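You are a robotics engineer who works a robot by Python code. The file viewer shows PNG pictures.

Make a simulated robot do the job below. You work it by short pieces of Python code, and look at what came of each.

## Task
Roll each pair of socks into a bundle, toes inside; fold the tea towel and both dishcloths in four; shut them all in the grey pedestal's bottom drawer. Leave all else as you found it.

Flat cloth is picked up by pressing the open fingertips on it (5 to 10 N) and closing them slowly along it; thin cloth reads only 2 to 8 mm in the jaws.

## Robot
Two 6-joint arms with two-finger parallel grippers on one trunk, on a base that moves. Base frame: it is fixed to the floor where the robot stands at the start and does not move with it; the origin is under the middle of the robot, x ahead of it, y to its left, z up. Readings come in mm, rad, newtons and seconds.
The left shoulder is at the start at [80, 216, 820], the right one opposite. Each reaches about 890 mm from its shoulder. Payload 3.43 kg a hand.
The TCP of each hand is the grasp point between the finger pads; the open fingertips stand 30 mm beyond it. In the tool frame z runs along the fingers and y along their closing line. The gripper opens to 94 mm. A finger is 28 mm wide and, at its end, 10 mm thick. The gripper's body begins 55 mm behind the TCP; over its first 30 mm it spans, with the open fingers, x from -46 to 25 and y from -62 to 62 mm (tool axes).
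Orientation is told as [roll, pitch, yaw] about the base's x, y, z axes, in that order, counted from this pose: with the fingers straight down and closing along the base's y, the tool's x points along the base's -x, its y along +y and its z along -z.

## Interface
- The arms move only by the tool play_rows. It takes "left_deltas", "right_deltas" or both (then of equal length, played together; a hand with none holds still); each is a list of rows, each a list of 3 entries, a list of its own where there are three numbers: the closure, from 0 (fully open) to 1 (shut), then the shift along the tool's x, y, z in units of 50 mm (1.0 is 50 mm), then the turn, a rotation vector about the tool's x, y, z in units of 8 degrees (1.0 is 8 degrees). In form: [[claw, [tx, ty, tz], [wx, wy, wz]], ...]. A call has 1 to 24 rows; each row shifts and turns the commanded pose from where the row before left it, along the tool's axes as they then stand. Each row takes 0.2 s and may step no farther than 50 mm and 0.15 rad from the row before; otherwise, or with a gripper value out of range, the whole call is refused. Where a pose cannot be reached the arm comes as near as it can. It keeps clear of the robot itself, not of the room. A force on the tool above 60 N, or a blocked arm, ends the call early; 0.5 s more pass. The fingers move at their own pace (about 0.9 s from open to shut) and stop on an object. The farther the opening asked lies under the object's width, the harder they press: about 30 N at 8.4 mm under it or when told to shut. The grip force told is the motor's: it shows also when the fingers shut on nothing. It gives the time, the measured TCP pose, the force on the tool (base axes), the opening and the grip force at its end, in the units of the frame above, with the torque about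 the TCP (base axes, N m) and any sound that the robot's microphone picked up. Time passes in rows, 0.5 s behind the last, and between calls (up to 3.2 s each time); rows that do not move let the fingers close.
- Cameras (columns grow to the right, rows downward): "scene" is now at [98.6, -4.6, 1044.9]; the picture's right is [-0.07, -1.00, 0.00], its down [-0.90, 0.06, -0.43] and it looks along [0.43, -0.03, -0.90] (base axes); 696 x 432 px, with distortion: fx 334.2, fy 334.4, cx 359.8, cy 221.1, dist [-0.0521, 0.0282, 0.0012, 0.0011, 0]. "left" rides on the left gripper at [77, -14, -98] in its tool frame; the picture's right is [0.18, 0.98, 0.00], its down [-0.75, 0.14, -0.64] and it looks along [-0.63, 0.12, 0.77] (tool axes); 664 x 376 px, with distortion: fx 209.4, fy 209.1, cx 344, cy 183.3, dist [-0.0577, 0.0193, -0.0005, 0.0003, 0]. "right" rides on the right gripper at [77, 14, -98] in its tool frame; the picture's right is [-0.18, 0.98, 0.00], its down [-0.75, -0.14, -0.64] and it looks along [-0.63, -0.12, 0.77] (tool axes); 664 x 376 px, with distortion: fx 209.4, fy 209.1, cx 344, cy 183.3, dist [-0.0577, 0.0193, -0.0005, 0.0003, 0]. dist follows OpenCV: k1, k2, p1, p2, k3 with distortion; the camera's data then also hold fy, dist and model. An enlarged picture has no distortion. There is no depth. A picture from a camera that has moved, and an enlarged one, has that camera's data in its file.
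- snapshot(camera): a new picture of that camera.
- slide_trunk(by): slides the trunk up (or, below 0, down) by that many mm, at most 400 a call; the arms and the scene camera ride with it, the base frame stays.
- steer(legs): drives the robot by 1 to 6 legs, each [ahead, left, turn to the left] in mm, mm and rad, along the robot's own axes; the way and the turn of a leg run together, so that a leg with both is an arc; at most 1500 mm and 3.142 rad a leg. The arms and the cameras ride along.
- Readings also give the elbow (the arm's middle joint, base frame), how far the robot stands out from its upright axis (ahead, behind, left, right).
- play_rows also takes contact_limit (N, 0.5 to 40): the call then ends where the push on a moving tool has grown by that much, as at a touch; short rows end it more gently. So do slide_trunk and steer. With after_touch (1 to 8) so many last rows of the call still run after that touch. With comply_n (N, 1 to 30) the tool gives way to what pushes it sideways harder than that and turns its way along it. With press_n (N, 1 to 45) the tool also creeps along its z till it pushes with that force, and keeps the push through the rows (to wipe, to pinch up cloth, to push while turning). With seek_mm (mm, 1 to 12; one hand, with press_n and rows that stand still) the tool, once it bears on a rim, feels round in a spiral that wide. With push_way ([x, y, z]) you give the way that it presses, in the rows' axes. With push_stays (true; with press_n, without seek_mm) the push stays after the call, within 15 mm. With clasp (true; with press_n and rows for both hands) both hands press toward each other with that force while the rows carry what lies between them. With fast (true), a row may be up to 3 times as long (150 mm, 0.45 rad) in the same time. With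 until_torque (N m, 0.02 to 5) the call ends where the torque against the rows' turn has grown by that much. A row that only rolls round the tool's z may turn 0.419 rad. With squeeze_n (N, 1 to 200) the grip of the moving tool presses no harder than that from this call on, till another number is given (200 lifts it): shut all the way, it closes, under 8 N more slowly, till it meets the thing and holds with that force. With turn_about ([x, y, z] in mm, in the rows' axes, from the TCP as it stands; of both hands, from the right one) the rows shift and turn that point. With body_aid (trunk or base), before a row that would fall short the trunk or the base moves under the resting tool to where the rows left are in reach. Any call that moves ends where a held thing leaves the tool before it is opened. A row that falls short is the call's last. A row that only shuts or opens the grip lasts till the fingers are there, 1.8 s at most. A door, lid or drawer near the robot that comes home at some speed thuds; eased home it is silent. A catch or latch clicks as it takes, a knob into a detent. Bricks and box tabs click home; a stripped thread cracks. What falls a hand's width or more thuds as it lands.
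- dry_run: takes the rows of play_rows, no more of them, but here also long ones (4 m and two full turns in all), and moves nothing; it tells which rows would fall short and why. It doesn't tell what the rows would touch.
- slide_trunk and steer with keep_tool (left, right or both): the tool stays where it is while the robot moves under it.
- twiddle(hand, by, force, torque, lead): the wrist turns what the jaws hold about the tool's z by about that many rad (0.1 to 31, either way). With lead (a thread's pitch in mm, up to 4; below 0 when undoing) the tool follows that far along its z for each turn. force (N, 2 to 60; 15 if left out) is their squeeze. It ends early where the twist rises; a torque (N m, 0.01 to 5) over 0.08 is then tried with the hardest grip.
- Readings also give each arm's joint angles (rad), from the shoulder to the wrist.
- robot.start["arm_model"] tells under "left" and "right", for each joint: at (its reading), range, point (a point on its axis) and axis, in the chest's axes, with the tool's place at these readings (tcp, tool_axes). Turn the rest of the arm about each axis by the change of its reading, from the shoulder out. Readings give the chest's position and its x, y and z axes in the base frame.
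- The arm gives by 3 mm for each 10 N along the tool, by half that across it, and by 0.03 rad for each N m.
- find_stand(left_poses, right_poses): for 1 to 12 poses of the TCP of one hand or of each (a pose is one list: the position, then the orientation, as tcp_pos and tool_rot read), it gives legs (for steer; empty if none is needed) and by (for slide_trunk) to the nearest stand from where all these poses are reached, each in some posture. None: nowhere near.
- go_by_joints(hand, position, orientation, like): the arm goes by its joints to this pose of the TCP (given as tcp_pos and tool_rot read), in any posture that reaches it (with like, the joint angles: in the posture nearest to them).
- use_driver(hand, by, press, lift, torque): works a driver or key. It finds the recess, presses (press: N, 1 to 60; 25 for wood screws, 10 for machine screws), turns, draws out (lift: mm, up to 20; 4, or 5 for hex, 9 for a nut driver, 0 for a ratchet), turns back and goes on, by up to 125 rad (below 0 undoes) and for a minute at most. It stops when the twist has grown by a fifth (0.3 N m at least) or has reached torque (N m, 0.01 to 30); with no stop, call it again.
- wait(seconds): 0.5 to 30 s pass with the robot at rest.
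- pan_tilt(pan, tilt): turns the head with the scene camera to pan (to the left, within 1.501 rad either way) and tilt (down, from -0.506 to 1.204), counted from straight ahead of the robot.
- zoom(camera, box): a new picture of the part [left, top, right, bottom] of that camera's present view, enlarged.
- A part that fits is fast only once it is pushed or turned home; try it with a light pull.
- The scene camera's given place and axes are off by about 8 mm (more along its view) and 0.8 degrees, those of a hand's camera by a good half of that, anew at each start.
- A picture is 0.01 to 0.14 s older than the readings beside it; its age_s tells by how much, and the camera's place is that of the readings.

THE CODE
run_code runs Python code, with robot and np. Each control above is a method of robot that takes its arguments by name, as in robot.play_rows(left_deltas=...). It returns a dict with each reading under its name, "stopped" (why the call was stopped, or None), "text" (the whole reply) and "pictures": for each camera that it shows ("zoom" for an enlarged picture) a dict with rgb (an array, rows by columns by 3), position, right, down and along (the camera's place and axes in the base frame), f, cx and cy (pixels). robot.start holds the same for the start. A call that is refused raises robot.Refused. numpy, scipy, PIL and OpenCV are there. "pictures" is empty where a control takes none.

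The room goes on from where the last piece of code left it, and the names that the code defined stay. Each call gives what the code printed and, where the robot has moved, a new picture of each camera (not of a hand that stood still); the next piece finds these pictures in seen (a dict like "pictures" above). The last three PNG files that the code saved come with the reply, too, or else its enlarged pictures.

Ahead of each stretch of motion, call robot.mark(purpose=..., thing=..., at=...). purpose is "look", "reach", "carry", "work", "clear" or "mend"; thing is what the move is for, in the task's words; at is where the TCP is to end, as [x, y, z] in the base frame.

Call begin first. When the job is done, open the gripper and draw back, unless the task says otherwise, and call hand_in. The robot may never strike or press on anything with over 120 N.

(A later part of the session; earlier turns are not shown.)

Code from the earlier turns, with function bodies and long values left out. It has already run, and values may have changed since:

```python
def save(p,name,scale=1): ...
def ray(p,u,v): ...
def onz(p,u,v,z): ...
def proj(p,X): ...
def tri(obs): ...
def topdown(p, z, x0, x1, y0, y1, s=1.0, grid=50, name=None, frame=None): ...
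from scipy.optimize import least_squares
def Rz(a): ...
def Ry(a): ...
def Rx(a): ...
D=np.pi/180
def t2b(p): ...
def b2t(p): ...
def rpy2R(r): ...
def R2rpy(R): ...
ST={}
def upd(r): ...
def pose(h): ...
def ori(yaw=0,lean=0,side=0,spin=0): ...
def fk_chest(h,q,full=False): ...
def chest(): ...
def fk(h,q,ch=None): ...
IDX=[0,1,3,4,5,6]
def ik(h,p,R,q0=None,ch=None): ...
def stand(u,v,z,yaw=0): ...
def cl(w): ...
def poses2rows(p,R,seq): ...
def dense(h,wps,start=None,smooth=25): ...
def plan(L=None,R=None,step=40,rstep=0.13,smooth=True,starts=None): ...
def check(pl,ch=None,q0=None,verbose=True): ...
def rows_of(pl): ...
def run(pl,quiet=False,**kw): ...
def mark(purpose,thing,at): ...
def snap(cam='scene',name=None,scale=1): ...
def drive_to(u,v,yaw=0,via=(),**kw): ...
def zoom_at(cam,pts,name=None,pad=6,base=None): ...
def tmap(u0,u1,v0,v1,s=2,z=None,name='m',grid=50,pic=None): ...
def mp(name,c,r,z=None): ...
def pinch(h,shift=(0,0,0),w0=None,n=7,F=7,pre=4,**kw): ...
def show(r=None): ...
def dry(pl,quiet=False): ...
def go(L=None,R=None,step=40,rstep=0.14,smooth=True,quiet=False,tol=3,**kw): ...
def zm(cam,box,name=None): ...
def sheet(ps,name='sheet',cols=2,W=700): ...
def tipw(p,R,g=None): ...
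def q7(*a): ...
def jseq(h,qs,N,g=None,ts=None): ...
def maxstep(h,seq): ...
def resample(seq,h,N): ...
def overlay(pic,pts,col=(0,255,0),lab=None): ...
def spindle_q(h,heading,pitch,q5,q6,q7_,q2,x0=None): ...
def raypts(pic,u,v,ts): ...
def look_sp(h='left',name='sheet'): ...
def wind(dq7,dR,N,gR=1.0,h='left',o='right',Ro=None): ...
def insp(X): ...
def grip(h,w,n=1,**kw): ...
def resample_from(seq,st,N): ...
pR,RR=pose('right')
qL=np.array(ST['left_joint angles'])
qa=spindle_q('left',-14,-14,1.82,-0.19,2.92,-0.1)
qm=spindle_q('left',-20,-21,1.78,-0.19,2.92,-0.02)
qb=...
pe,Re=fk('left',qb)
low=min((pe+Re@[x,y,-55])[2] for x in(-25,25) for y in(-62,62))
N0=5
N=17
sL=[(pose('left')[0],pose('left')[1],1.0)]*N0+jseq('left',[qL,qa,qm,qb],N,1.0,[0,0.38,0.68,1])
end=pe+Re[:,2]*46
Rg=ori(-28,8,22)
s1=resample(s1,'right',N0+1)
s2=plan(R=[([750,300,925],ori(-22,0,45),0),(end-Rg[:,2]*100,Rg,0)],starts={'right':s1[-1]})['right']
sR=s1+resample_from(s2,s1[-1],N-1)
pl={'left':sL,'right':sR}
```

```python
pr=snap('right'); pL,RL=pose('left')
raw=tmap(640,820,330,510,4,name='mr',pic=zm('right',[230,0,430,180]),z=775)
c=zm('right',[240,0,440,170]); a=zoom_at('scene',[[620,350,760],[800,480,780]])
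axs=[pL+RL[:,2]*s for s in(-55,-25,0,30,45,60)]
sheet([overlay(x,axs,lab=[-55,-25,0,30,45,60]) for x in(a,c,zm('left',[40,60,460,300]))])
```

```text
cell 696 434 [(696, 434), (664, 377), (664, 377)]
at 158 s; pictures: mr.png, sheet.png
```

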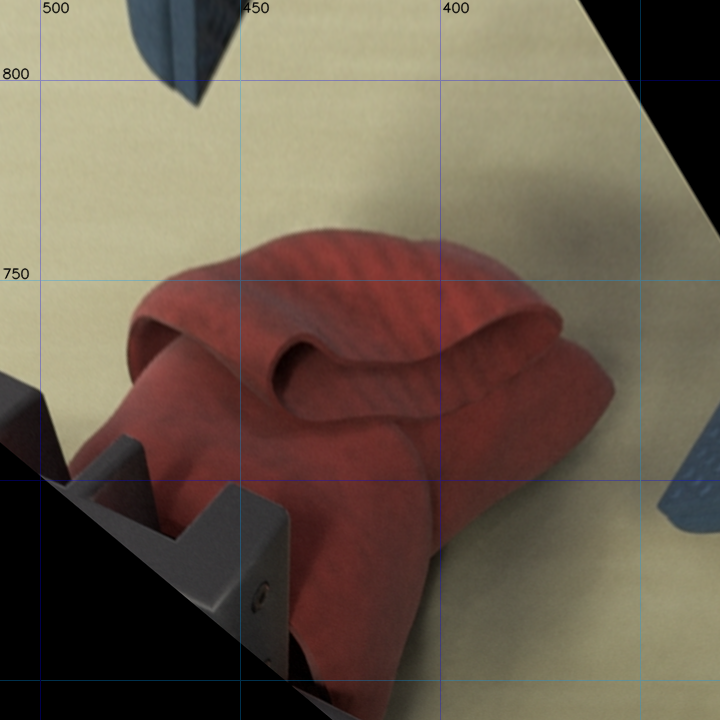

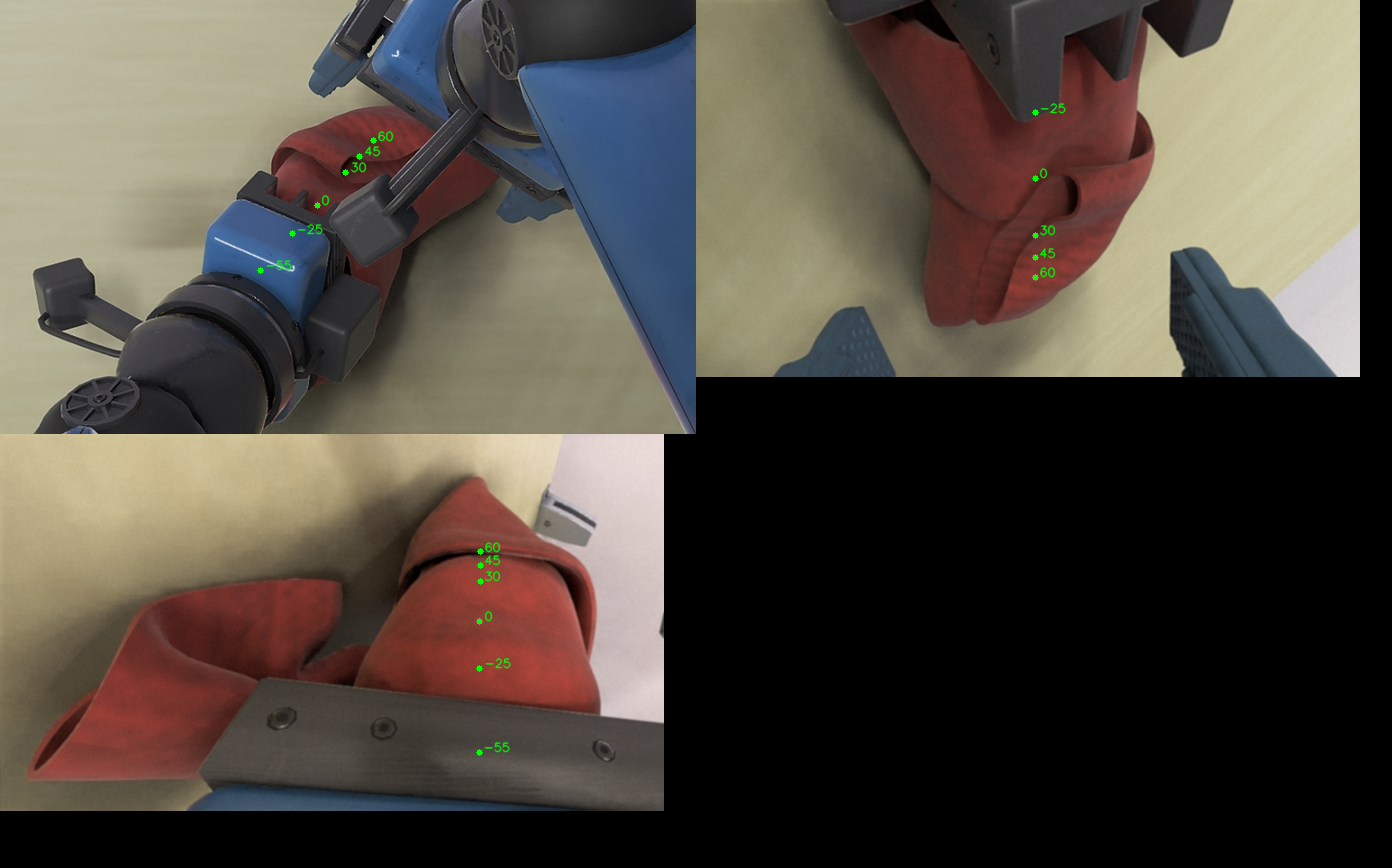

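```python
def boxdist(X,p,R,lo,hi):
    x=R.T@(X-p); return float(np.linalg.norm(np.maximum(0,np.maximum(np.array(lo)-x,x-np.array(hi)))))
def clear_to(pA,RA,pB,RB):
    "distance of hand A's camera centre and body corners from hand B's body"
    cam=pA+RA@[80,14,-108]
    d1=min(boxdist(cam,pB,RB,[-25,-62,-135],[25,62,-52]),boxdist(cam,pB,RB,[-60,-22,-105],[0,22,-55]))
    d2=min(boxdist(pA+RA@[x,y,z],pB,RB,[-25,-62,-135],[25,62,-52]) for x in(-25,25) for y in(-62,-30,0,30,62) for z in(-55,-90))
    return round(d1),round(d2)
for yaw in(-28,-15,-5):
  for side in(15,25,35):
    for lean in (0,-8):
        Rg=ori(yaw,lean,side); tipc=np.array([743,404,758+45*np.sin(side*D)]); p=tipc-30*Rg[:,2]
        print(yaw,side,lean,p.round(),clear_to(p,Rg,pL,RL),round(ik('right',p,Rg)[1],1))
```

```text
-28 15 0 [739. 397. 799.] (25, 43) 0.0
-28 15 -8 [743. 395. 798.] (43, 55) 0.0
-28 25 0 [737. 393. 804.] (37, 42) 0.0
-28 25 -8 [741. 391. 804.] (53, 54) 0.0
-28 35 0 [735. 389. 808.] (54, 42) 0.0
-28 35 -8 [739. 387. 808.] (67, 54) 0.0
-15 15 0 [741. 396. 799.] (35, 35) 0.0
-15 15 -8 [745. 395. 798.] (49, 47) 6.0
-15 25 0 [740. 392. 804.] (54, 40) 0.0
-15 25 -8 [744. 391. 804.] (65, 52) 0.0
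-15 35 0 [739. 387. 808.] (72, 46) 0.0
-15 35 -8 [743. 386. 808.] (81, 58) 0.0
-5 15 0 [742. 396. 799.] (45, 30) 0.0
-5 15 -8 [746. 396. 798.] (56, 41) 13.2
-5 25 0 [742. 391. 804.] (65, 37) 0.0
-5 25 -8 [746. 391. 804.] (74, 49) 7.9
-5 35 0 [742. 387. 808.] (83, 46) 0.0
-5 35 -8 [746. 387. 808.] (92, 58) 8.3
at 158 s; pictures: none, as the robot has not moved
```

```python
Rg=ori(-16,-3,17); tipc=np.array([742,402,766.]); p=tipc-30*Rg[:,2]
mark('reach','red bundle, free end',p)
go(R=[(p-Rg[:,2]*45+[6,0,0],Rg,cl(76)),(p,Rg,cl(76))],step=15,quiet=True)
grip('right',0,1,squeeze_n=12)
grip('left',15,1)
pL,RL=pose('left'); ax=RL[:,2]
mark('clear','red bundle: draw the spindle fingers out',pL-ax*110)
go(L=[(pL-ax*35+[0,0,3],RL)],step=8)
look_sp();
```

```text
right w 43.9 g 8.1
left w 14.2 g 0.0
left 5 rows; max err 6.0 at 4 min [-0.29 -0.09  1.06  1.65 -0.23  2.95] max [-0.27  0.    1.19  1.71 -0.22  3.  ] end [-0.27 -0.09  1.19  1.65 -0.23  3.  ]
Traceback (most recent call last):
  File "code63", line 9, in <module>
    go(L=[(pL-ax*35+[0,0,3],RL)],step=8)
    ~~^^^^^^^^^^^^^^^^^^^^^^^^^^^^^^^^^^
  File "code17", line 14, in go
    check(pl); raise RuntimeError(t)
               ^^^^^^^^^^^^^^^^^^^^^
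RuntimeError: left hand would fall short: row 4 (row 4: joint 6 at its end (1 is at the shoulder); short by 9.0 mm and 0.017 rad; another posture of the arm reaches the last pose; with body_aid the robot looks for a place from which the rows are in reach)
at 165 s; pictures: scene, right, left
```

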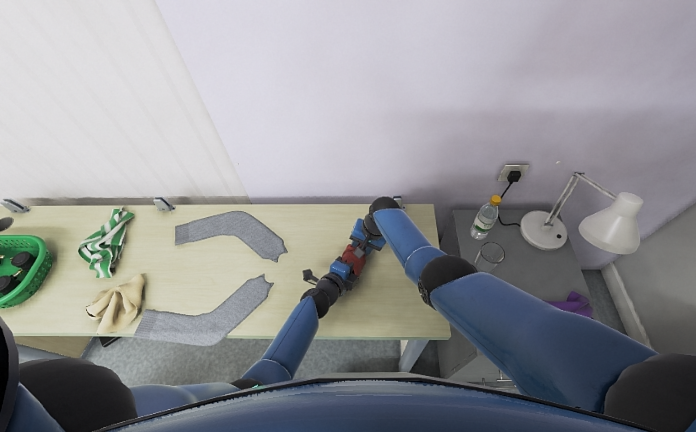

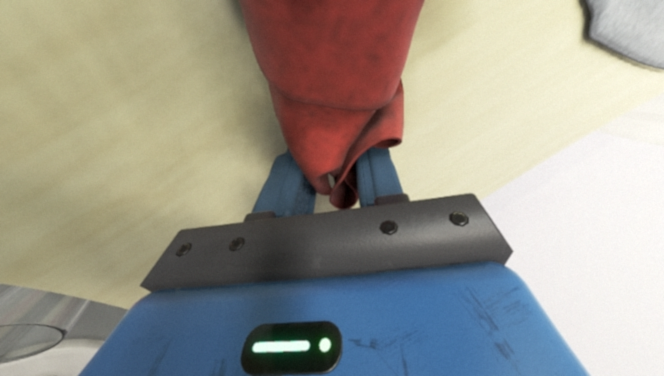

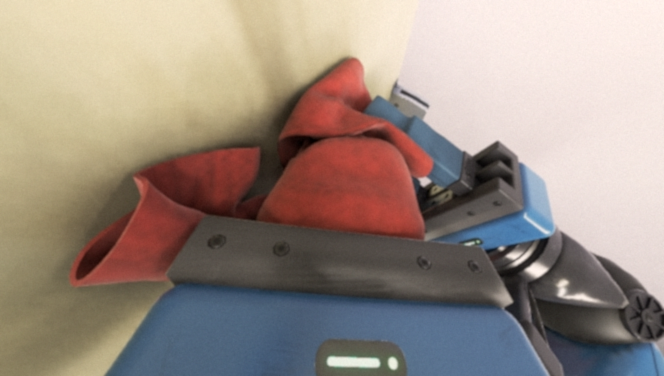

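```python
show(); pL,RL=pose('left'); ax=RL[:,2]
for rr in(0.2,0.35):
    pl=plan(L=[(pL-ax*35+[0,0,3],RL@Rz(rr*0.5)),(pL-ax*120+[0,0,3],RL@Rz(rr))],step=10); check(pl); dry(pl)
sheet([zm('right',[220,40,460,230]),zm('left',[200,40,520,260])])
```

```text
left p [697.8 419.3 787.9] z [ 0.77 -0.45 -0.44] y [ 0.41 -0.17  0.89] F [ -8.  -12.5  -1.9] w 14.2 g 0.0 q [-0.3   0.03  1.02  1.79 -0.22  2.87]
right p [743.8 397.6 798.9] z [ 0.04  0.31 -0.95] y [0.27 0.91 0.3 ] F [ 6.5 14.3  4.3] w 31.0 g 8.3 q [-0.32  0.61  0.55  0.33 -1.04  0.46]
t 165.1 chest [ 167.  384. 1430.] hd 0.002
left 13 rows; max err 10.8 at 12 min [-0.29 -0.33  1.08  1.42 -0.35  2.95] max [-0.16 -0.    1.52  1.68 -0.22  3.  ] end [-0.16 -0.33  1.52  1.42 -0.35  3.  ]
dry: left hand would fall short: row 4, 7, 11 (row 4: joint 6 at its end (1 is at the shoulder); short by 11.0 mm and 0.017 rad; another posture of the arm reaches the last pose; with body_aid the robot looks for a place from which the rows are in reach)
left 13 rows; max err 5.5 at 10 min [-0.29 -0.33  1.08  1.27 -0.35  2.93] max [-0.16 -0.    1.55  1.68 -0.22  3.  ] end [-0.16 -0.33  1.55  1.27 -0.35  3.  ]
dry: left hand would fall short: row 5, 10 (row 5: joint 6 at its end (1 is at the shoulder); short by 10.0 mm and 0.017 rad; another posture of the arm reaches the last pose; with body_aid the robot looks for a place from which the rows are in reach)
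cell 664 377 [(664, 377), (664, 377)]
at 166 s; pictures: scene, sheet.png
```

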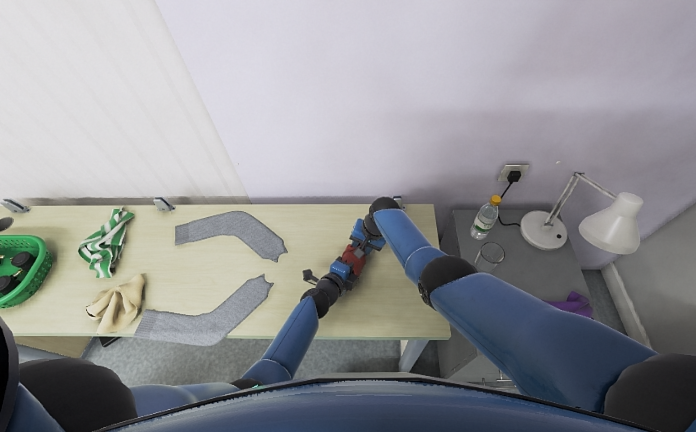

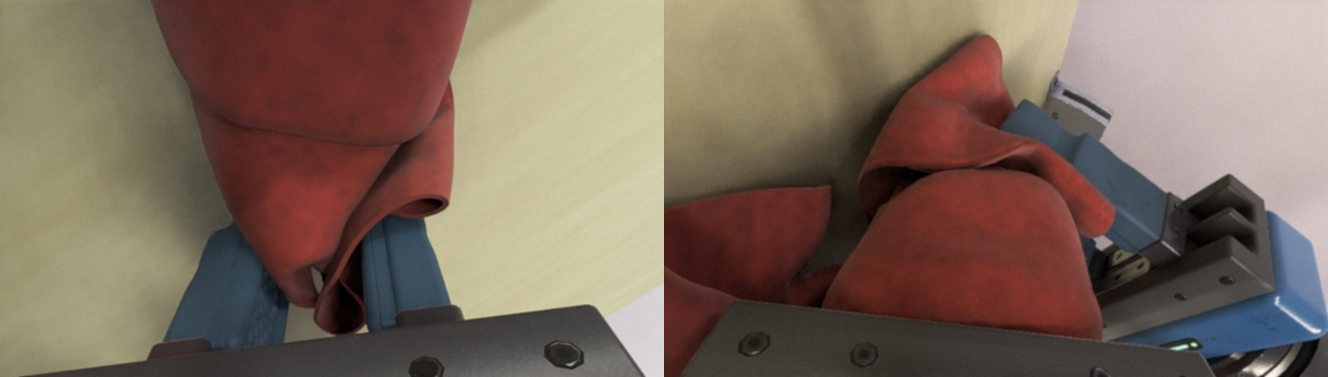

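```python
q0=qb.copy()
q1_=spindle_q('left',-28,-25.3,1.75,-0.19,2.9,-0.12); q2_=spindle_q('left',-28,-24,1.72,-0.19,2.88,-0.33)
p0,R0_=fk('left',q0)
s=jseq('left',[q0,q1_,q2_],14,cl(15),[0,0.43,1]); print([x[0].round() for x in s[::3]])
rows=poses2rows(p0,R0_,s)
print(robot.dry_run(left_deltas=rows)['text'])
r=upd(robot.play_rows(left_deltas=rows[:6])); show(r); look_sp();
```

```text
[array([694., 431., 793.]), array([672., 437., 795.]), array([649., 443., 799.]), array([624., 450., 806.]), array([599., 457., 815.])]
every row is in reach
left p [658.4 439.9 797.2] z [ 0.8  -0.42 -0.43] y [ 0.39 -0.17  0.9 ] F [-0.1 -1.6 -0.3] w 15.3 g 0.1 q [-0.29 -0.12  1.2   1.78 -0.18  2.88]
right p [740.3 392.8 794.8] z [ 0.03  0.3  -0.95] y [0.27 0.92 0.3 ] F [0.5 1.9 1. ] w 9.4 g 15.6 q [-0.32  0.6   0.56  0.32 -1.05  0.46]
t 167.2 chest [ 167.  384. 1430.] hd 0.002
cell 696 434 [(696, 434), (664, 376), (664, 376)]
at 167 s; pictures: scene, right, left, sheet.png
```

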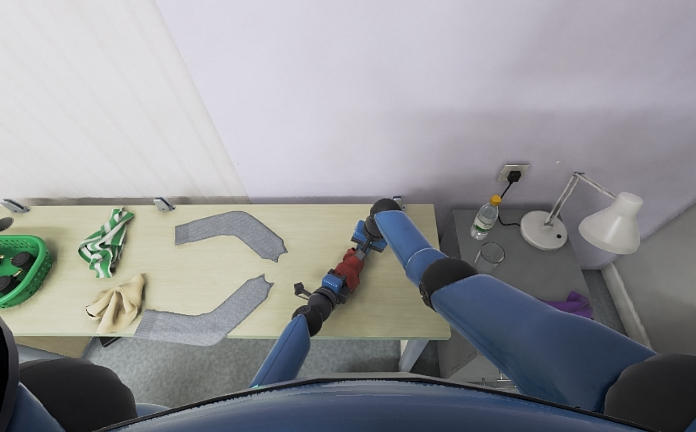

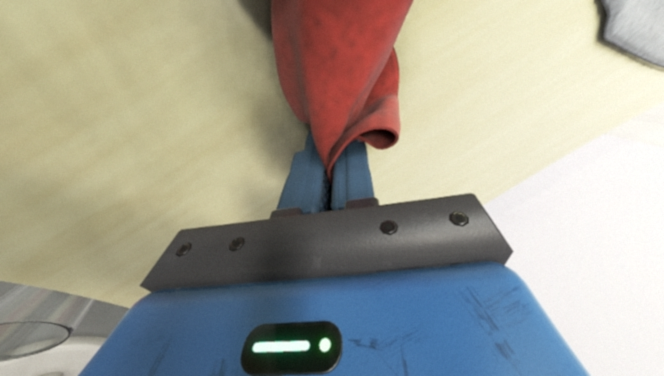

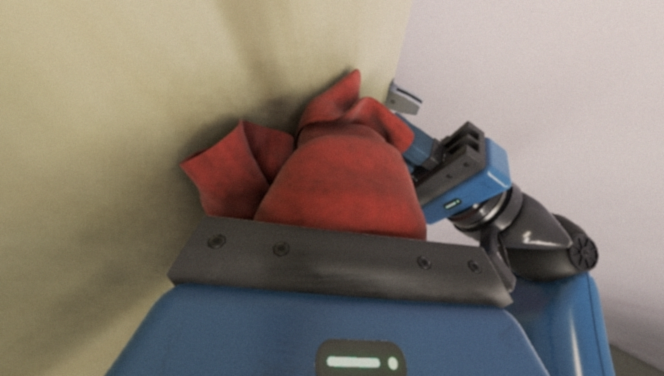

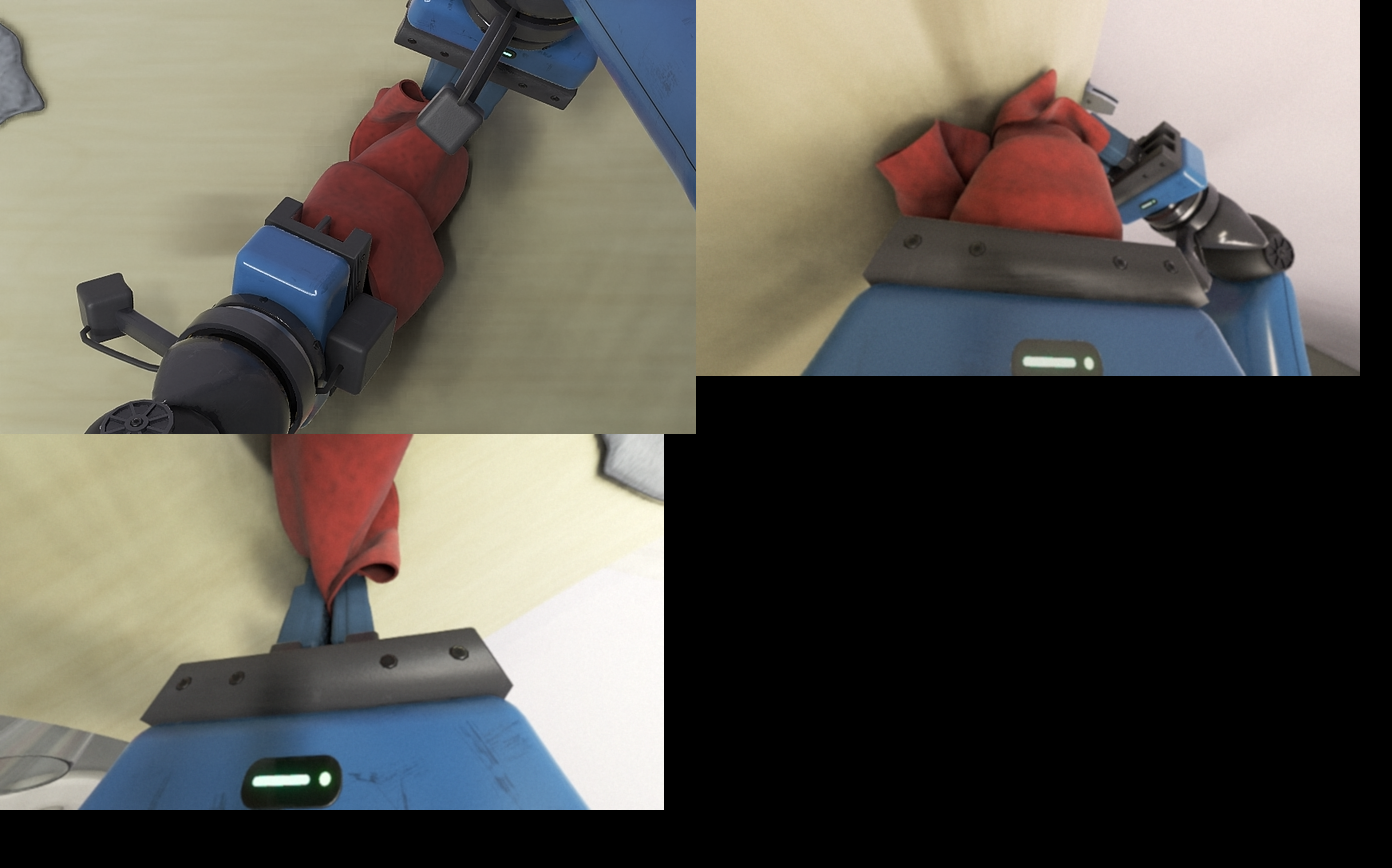

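```python
def solve_tip(h,tip,q5,q6,q7_,x0):
    f=lambda x:(lambda pr:pr[0]+30*pr[1][:,2]-tip)(fk(h,q7(x[0],x[1],x[2],q5,q6,q7_)))
    s=least_squares(f,x0); return q7(*s.x,q5,q6,q7_)
qL=np.array(ST['left_joint angles'])
tip0=np.array([717,420,780.])
path=[(1.78,-0.19,0),(1.95,-0.1,2),(2.25,-0.03,4),(2.55,0.08,6),(2.72,0.25,8),(2.78,0.5,9),(2.78,0.8,10),(2.78,1.0,10)]
qs=[];x0=qL[[0,1,3]]
for q5_,q6_,dz in path:
    q=solve_tip('left',tip0+[0,0,dz],q5_,q6_,2.88,x0); x0=q[[0,1,3]]; qs.append(q); p,R=fk('left',q)
    low=min((p+R@[x,y,-55])[2] for x in(-25,25) for y in(-62,62))
    print(q[IDX],p.round(),'tilt %.0f'%(np.arcsin(-R[2,2])/D),'head %.0f'%(np.arctan2(R[1,2],R[0,2])/D),'low %.0f'%low,'cam %.0f'%(p+R@[85,-14,-105])[2])
s=jseq('left',[qL]+qs,24,cl(15))
print(robot.dry_run(left_deltas=poses2rows(*pose('left'),s))['text'],maxstep('left',s))
```

```text
[-0.283 -0.008  1.079  1.78  -0.19   2.88 ] [693. 433. 793.] tilt 26 head -28 low 760 cam 823
[-0.326 -0.018  1.098  1.95  -0.1    2.88 ] [692. 431. 795.] tilt 26 head -24 low 760 cam 816
[-0.359 -0.025  1.118  2.25  -0.03   2.88 ] [692. 430. 797.] tilt 26 head -22 low 762 cam 801
[-0.39  -0.032  1.167  2.55   0.08   2.88 ] [692. 429. 800.] tilt 29 head -19 low 771 cam 794
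[-0.417 -0.031  1.237  2.72   0.25   2.88 ] [693. 427. 805.] tilt 34 head -17 low 785 cam 803
[-0.449 -0.002  1.3    2.78   0.5    2.88 ] [695. 425. 809.] tilt 42 head -12 low 801 cam 825
[-0.488  0.074  1.309  2.78   0.8    2.88 ] [699. 421. 814.] tilt 52 head -3 low 818 cam 856
[-0.509  0.159  1.257  2.78   1.     2.88 ] [702. 418. 816.] tilt 59 head 7 low 830 cam 878
every row is in reach (np.float64(12.2), np.float64(0.098))
at 167 s; pictures: scene
```

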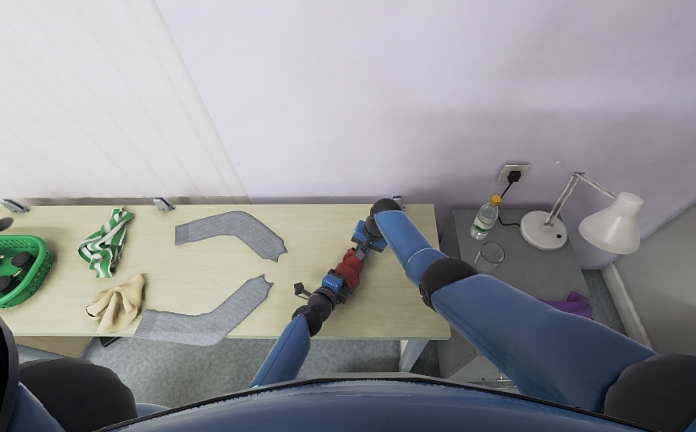

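```python
mark('mend','red bundle: close up the roll',fk('left',qs[0])[0])
s=jseq('left',[qL,qs[0]],5,1.0); s=[(pose('left')[0],pose('left')[1],1.0)]+s
run({'left':s},quiet=True)
pR,RR=pose('right')
mark('clear','red bundle',[720,250,900])
go(R=[(pR+[8,-4,0],RR,cl(45)),(pR+[14,-12,3],RR,cl(55)),(pR+[14,-50,55],RR,cl(70)),([725,250,880],ori(-10,0,35),0)],step=[5,6,25,40],squeeze_n=200)
look_sp();
```

```text
left p [693.  432.6 793.8] z [ 0.8  -0.42 -0.43] y [ 0.4  -0.17  0.9 ] F [-2.1 -0.7  3.1] w 8.5 g 11.8 q [-0.28 -0.01  1.08  1.77 -0.2   2.89]
right p [725.1 249.9 880.8] z [ 0.09  0.57 -0.82] y [0.14 0.81 0.58] F [ 1.2  2.1 -1.4] w 93.8 g 0.0 q [ 0.08  0.3   1.24  0.61 -1.5   0.06]
t 176.1 chest [ 167.  383. 1430.] hd 0.002
cell 696 434 [(696, 434), (664, 376), (664, 376)]
at 176 s; pictures: scene, right, left, sheet.png
```

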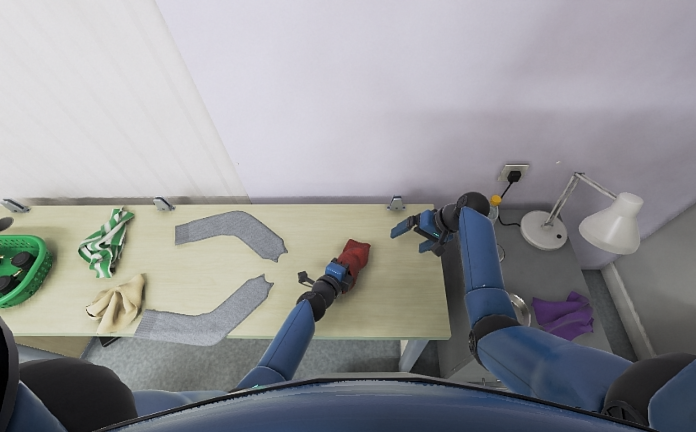

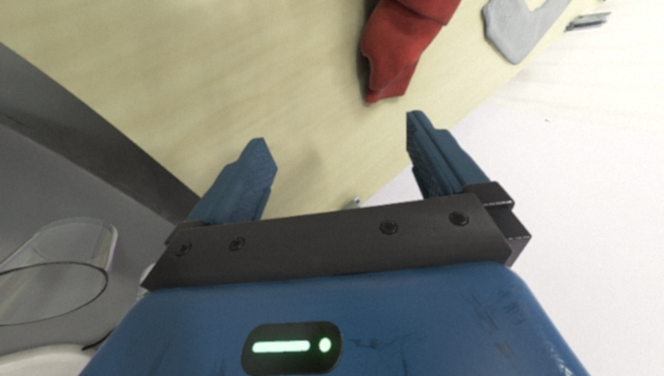

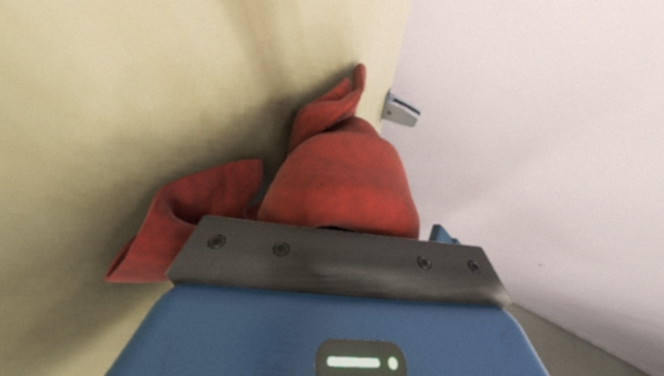

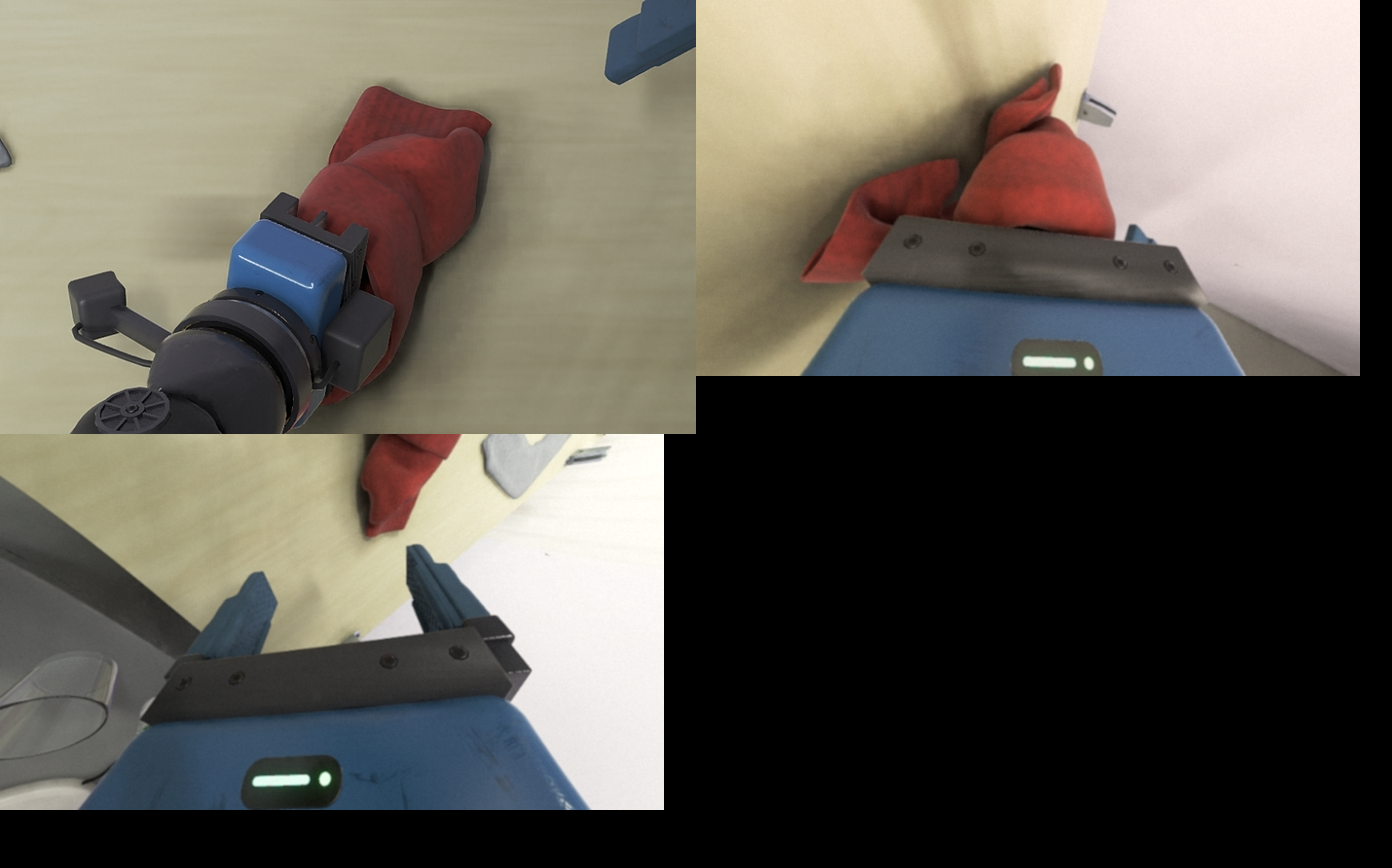

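```python
qL=np.array(ST['left_joint angles'])
s=jseq('left',[qL]+qs[1:],20,1.0); s=s[:12]+[(a_,b_,cl(16)) for a_,b_,_ in s[12:]]
mark('clear','red socks: let them slide off',s[-1][0])
pl={'left':s}; t=dry(pl); print(maxstep('left',s))
run(pl); look_sp();
```

```text
dry: every row is in reach
(np.float64(2.9), np.float64(0.102))
left p [701.7 417.1 815.4] z [ 0.5   0.06 -0.86] y [0.66 0.61 0.43] F [ 0.1 -0.   0.9] w 15.4 g 0.1 q [-0.51  0.16  1.25  2.78  1.    2.88]
right p [725.5 250.4 880. ] z [ 0.09  0.57 -0.82] y [0.14 0.81 0.57] F [ 0.6  1.  -1.5] w 93.8 g 0.0 q [ 0.08  0.3   1.24  0.61 -1.5   0.06]
t 180.7 chest [ 168.  383. 1430.] hd 0.002
cell 696 434 [(696, 434), (664, 376), (664, 376)]
at 181 s; pictures: scene, left, sheet.png
```

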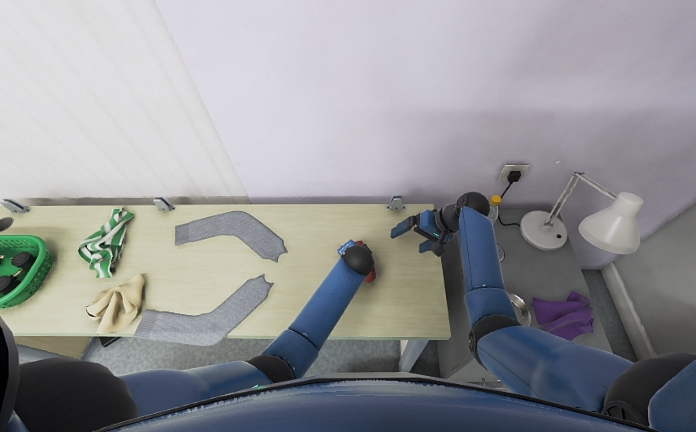

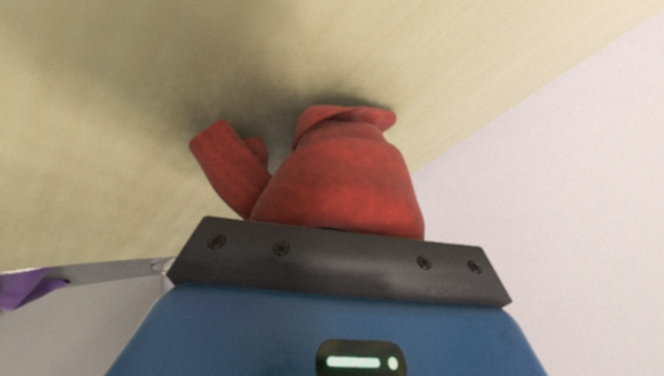

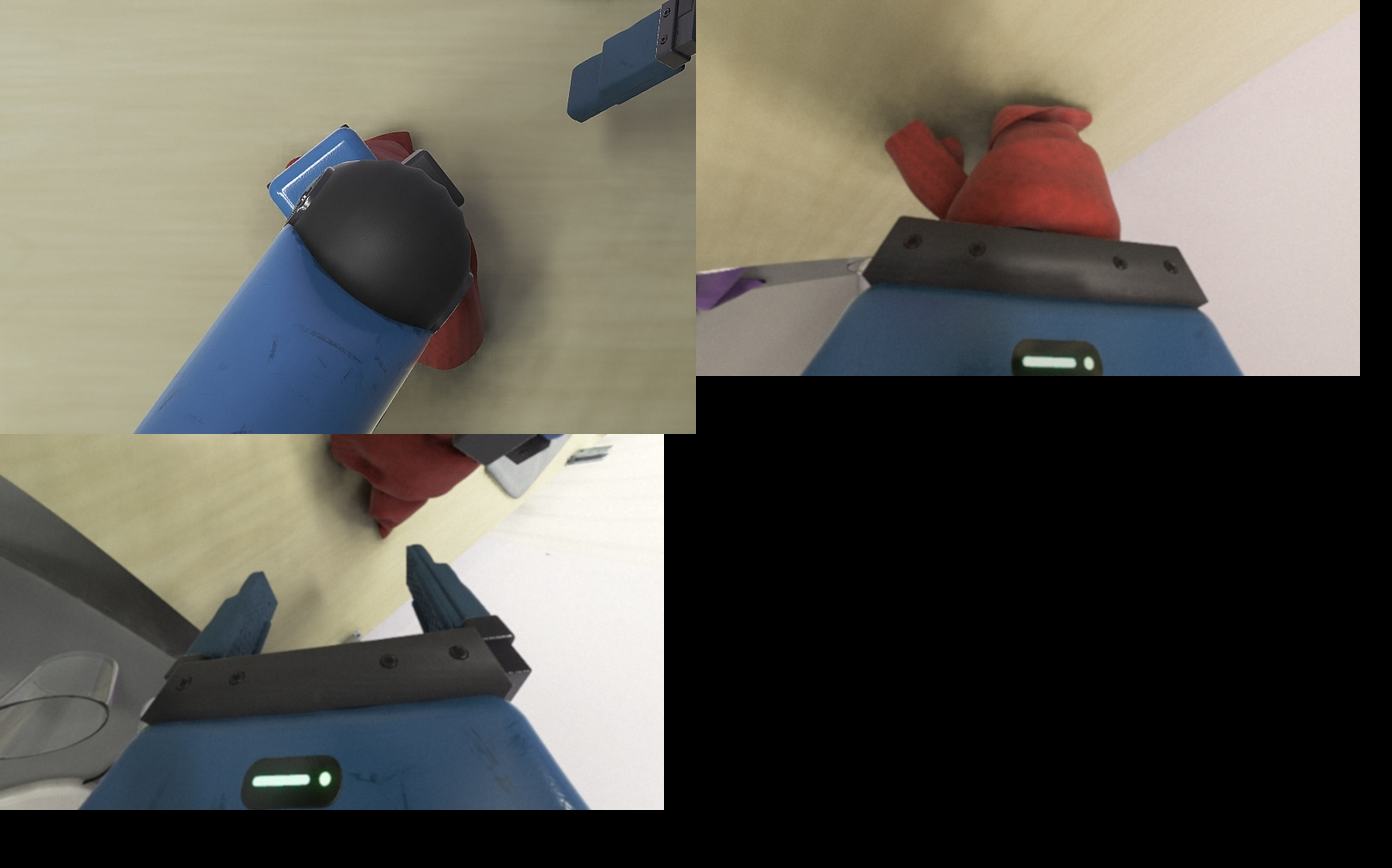

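```python
pL,RL=pose('left'); ax=RL[:,2]
pl=plan(L=[(pL-ax*45,RL)],step=12); check(pl)
go(L=[(pL-ax*45,RL)],step=12); look_sp();
```

```text
left 4 rows; max err 0.0 at 0 min [-0.55  0.08  1.31  2.78  1.04  2.87] max [-0.52  0.14  1.47  2.79  1.15  2.88] end [-0.55  0.08  1.47  2.79  1.15  2.87]
left p [678.2 415.4 853.9] z [ 0.5   0.06 -0.86] y [0.66 0.61 0.43] F [-0.1  3.4  0. ] w 15.4 g 0.1 q [-0.55  0.08  1.48  2.79  1.15  2.86]
right p [725.2 250.6 880.3] z [ 0.09  0.57 -0.82] y [0.14 0.81 0.57] F [ 0.6  1.  -1.6] w 93.8 g 0.0 q [ 0.08  0.3   1.24  0.61 -1.5   0.06]
t 182.4 chest [ 167.  384. 1430.] hd 0.002
cell 696 434 [(696, 434), (664, 376), (664, 376)]
at 183 s; pictures: scene, left, sheet.png
```

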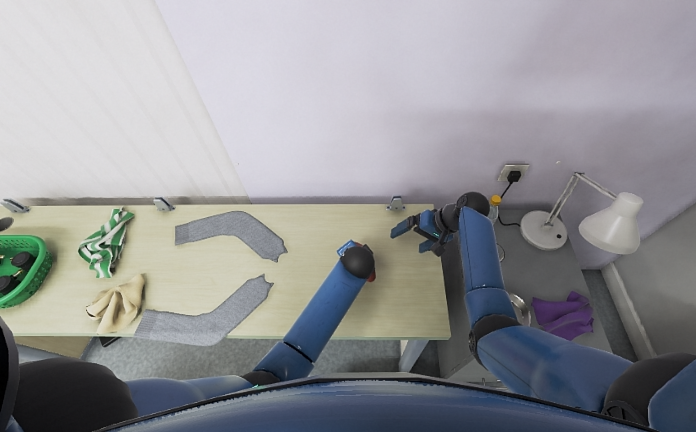

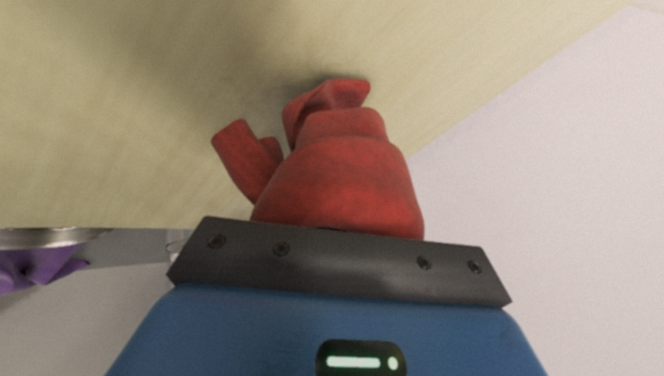

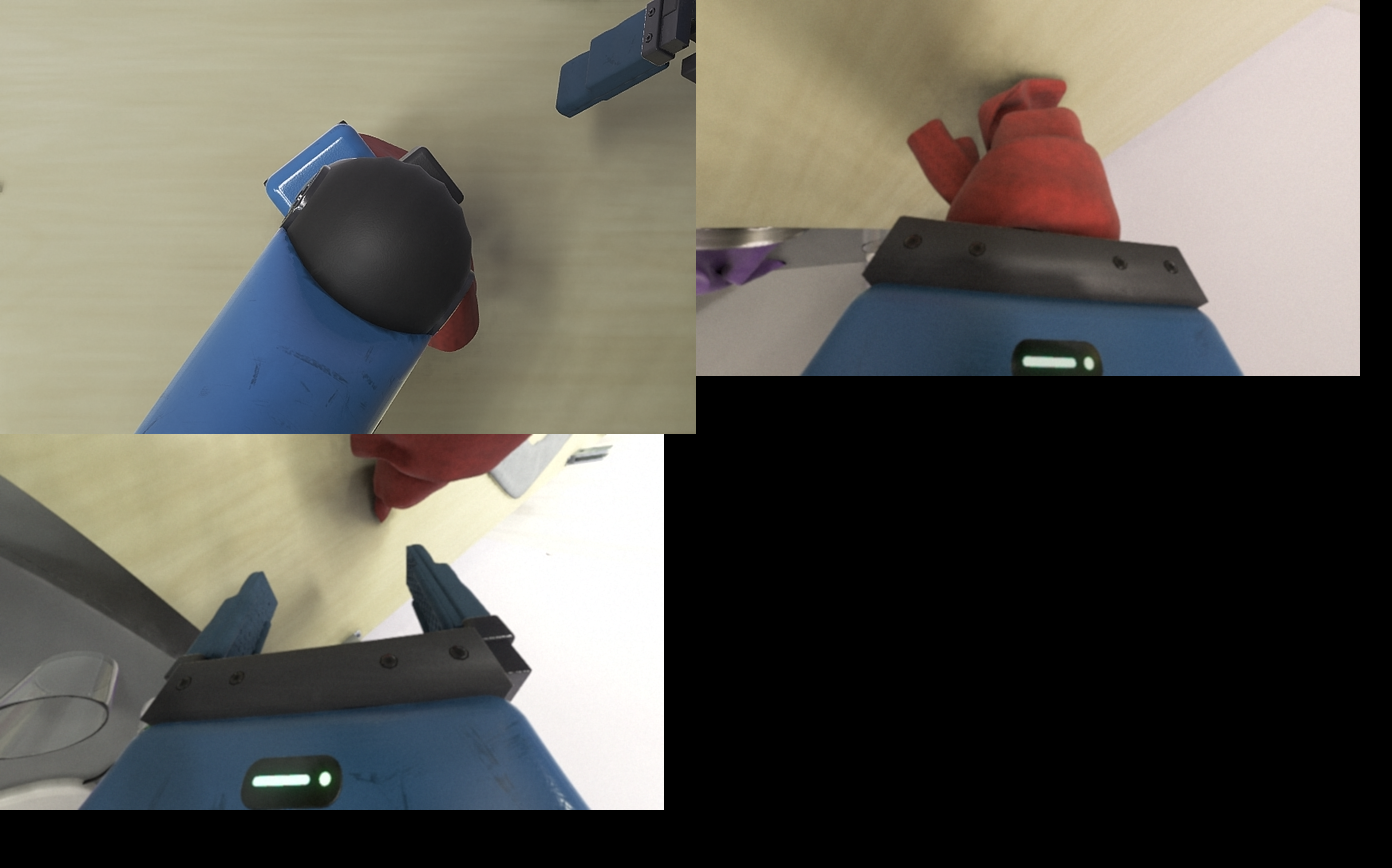

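```python
pL,RL=pose('left'); ax=RL[:,2]
mark('mend','red socks: slacken the roll',pL+ax*30)
p1=pL+ax*32
seq=[(pL+ax*11,RL,cl(22)),(pL+ax*22,RL,cl(30)),(p1,RL,cl(34)),(p1,RL,cl(34)),(p1,RL,cl(34)),(p1,RL,cl(13)),(p1,RL,cl(13)),(p1,RL,cl(13))]+[(p1-ax*s,RL,cl(13)) for s in(12,26,40,54)]
run({'left':seq}); look_sp();
```

```text
left p [666.7 414.3 872.6] z [ 0.5   0.06 -0.86] y [0.66 0.61 0.43] F [ 1.5  1.7 -0.2] w 11.8 g 0.1 q [-0.56  0.05  1.57  2.79  1.22  2.86]
right p [725.3 250.5 880.3] z [ 0.09  0.57 -0.82] y [0.14 0.81 0.57] F [ 0.6  0.9 -1.5] w 93.8 g 0.0 q [ 0.08  0.3   1.24  0.61 -1.5   0.06]
t 186.6 chest [ 167.  384. 1430.] hd 0.002
cell 696 434 [(696, 434), (664, 376), (664, 376)]
at 187 s; pictures: scene, left, sheet.png
```

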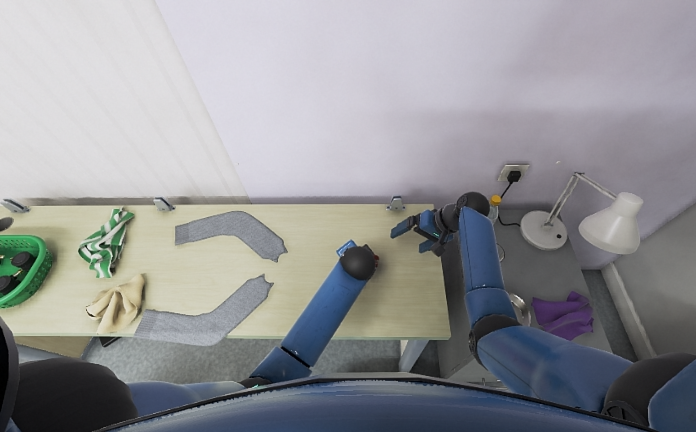

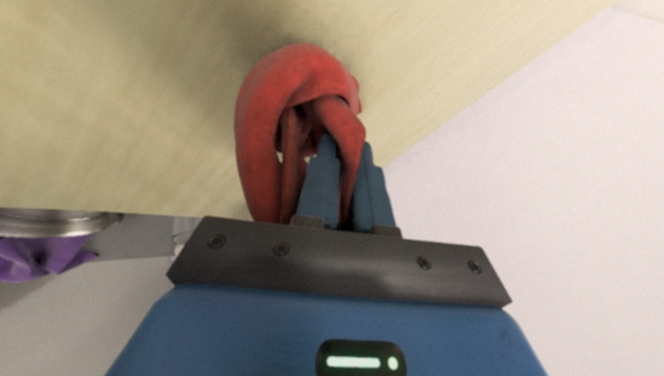

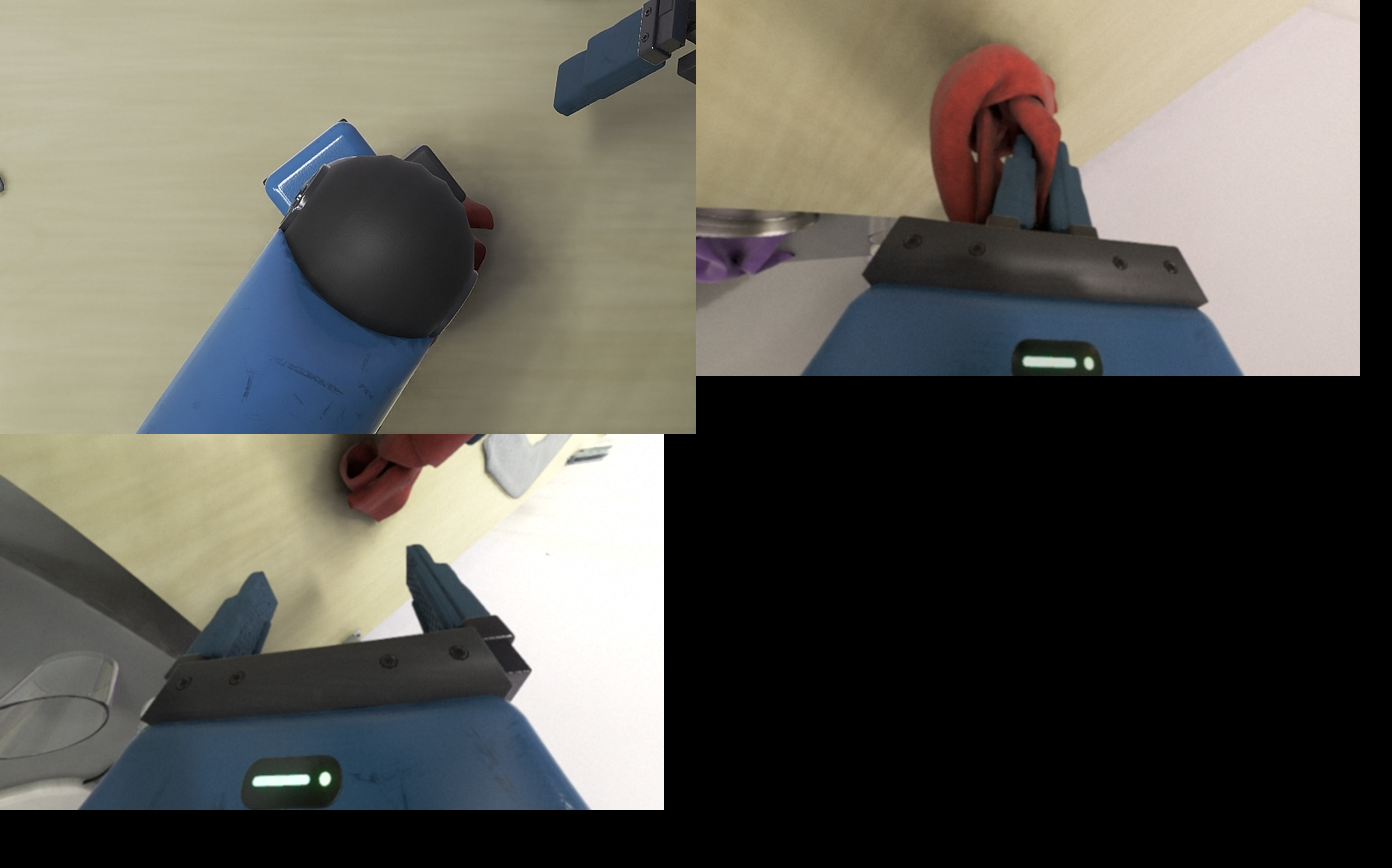

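```python
qL=np.array(ST['left_joint angles'])
qs=[qL,q7(-0.5,0.05,1.75,2.7,0.85,2.86),q7(-0.36,0.05,1.85,2.3,0.3,2.86),q7(-0.22,0.05,1.9,1.3,0.12,2.86),q7(-0.2,0.05,1.95,0.55,0.05,2.86),q7(-0.2,0.05,2.02,0.3,-0.2,2.86),q7(-0.2,0.05,2.08,0.25,-0.45,2.86)]
ts=np.cumsum([0,0.45,0.75,1.0,0.75,0.35,0.25]); ts/=ts[-1]
s=jseq('left',qs,30,1.0,ts); s=[(pose('left')[0],pose('left')[1],1.0)]*2+s
print(maxstep('left',s)); print([ (x[0].round(),x[1][:,2].round(2)) for x in s[::4]+[s[-1]]])
pl={'left':s}; t=dry(pl)
```

```text
(np.float64(40.8), np.float64(0.141))
[(array([667., 414., 873.]), array([ 0.5 ,  0.06, -0.86])), (array([736., 403., 971.]), array([ 0.8 , -0.07, -0.6 ])), (array([ 785.,  429., 1084.]), array([ 0.98, -0.09, -0.18])), (array([ 793.,  454., 1172.]), array([ 0.98, -0.11,  0.16])), (array([ 792.,  487., 1211.]), array([ 0.95, -0.07,  0.32])), (array([ 788.,  505., 1237.]), array([ 0.91, -0.09,  0.4 ])), (array([ 781.,  501., 1255.]), array([ 0.88, -0.13,  0.45])), (array([ 780.,  485., 1256.]), array([ 0.91, -0.23,  0.35])), (array([ 778.,  472., 1232.]), array([ 0.95, -0.3 ,  0.12]))]
dry: every row is in reach
at 191 s; pictures: scene
```

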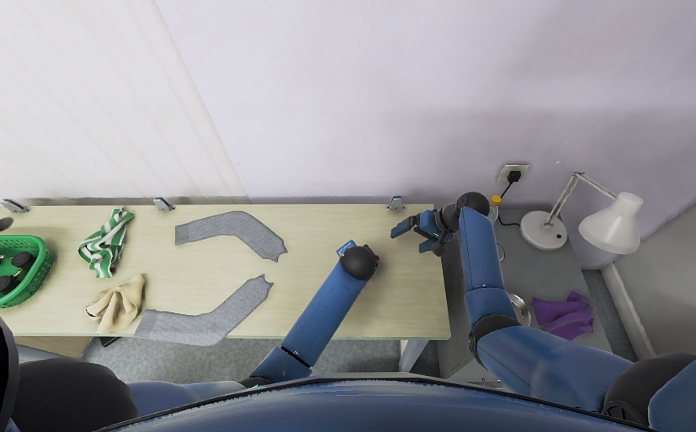

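```python
qs=[qL,q7(-0.5,0.0,1.62,2.7,0.85,2.86),q7(-0.4,-0.05,1.55,2.3,0.3,2.86),q7(-0.28,-0.08,1.5,1.3,0.12,2.86),q7(-0.22,-0.08,1.5,0.55,0.05,2.86),q7(-0.2,-0.02,1.75,0.3,-0.35,2.86),q7(-0.18,0.1,2.05,0.2,-0.9,2.86)]
ts=np.cumsum([0,0.4,0.7,1.0,0.75,0.55,0.8]); ts/=ts[-1]
s=jseq('left',qs,32,1.0,ts); s=[(pose('left')[0],pose('left')[1],1.0)]*2+s
print(maxstep('left',s)); print([ (x[0].round(),x[1][:,2].round(2)) for x in s[::4]+[s[-1]]])
pl={'left':s}; t=dry(pl)
if 'short' not in t and maxstep('left',s)[0]<50 and maxstep('left',s)[1]<0.15:
    mark('mend','red socks: lift to unwind',s[-1][0]); run(pl,squeeze_n=200)
    sheet([zm('scene',[200,80,480,320]),snap('left'),snap('right')])
```

```text
(np.float64(24.3), np.float64(0.13))
[(array([667., 414., 873.]), array([ 0.5 ,  0.06, -0.86])), (array([715., 421., 913.]), array([ 0.76, -0.04, -0.65])), (array([747., 440., 945.]), array([ 0.93, -0.1 , -0.35])), (array([753., 460., 960.]), array([ 0.97, -0.13, -0.18])), (array([753., 478., 960.]), array([ 0.98, -0.15, -0.12])), (array([754., 487., 961.]), array([ 0.98, -0.18, -0.1 ])), (array([766., 482., 987.]), array([ 0.96, -0.24, -0.12])), (array([ 786.,  470., 1065.]), array([ 0.93, -0.3 , -0.2 ])), (array([ 787.,  470., 1137.]), array([ 0.9 , -0.32, -0.28])), (array([ 784.,  472., 1154.]), array([ 0.9 , -0.32, -0.3 ]))]
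dry: every row is in reach
left p [ 784.6  472.2 1154.4] z [ 0.9  -0.32 -0.3 ] y [-0.36 -0.93 -0.1 ] F [-1.3  0.4  2. ] w 8.2 g 19.2 q [-0.18  0.1   2.05  0.2  -0.9   2.86]
right p [725.4 250.6 880.2] z [ 0.09  0.57 -0.82] y [0.14 0.81 0.57] F [ 0.7  0.9 -1.6] w 93.8 g 0.1 q [ 0.08  0.3   1.24  0.61 -1.5   0.06]
t 200.2 chest [ 168.  384. 1430.] hd 0.002
cell 696 434 [(696, 434), (664, 376), (664, 376)]
at 201 s; pictures: scene, left, sheet.png
```

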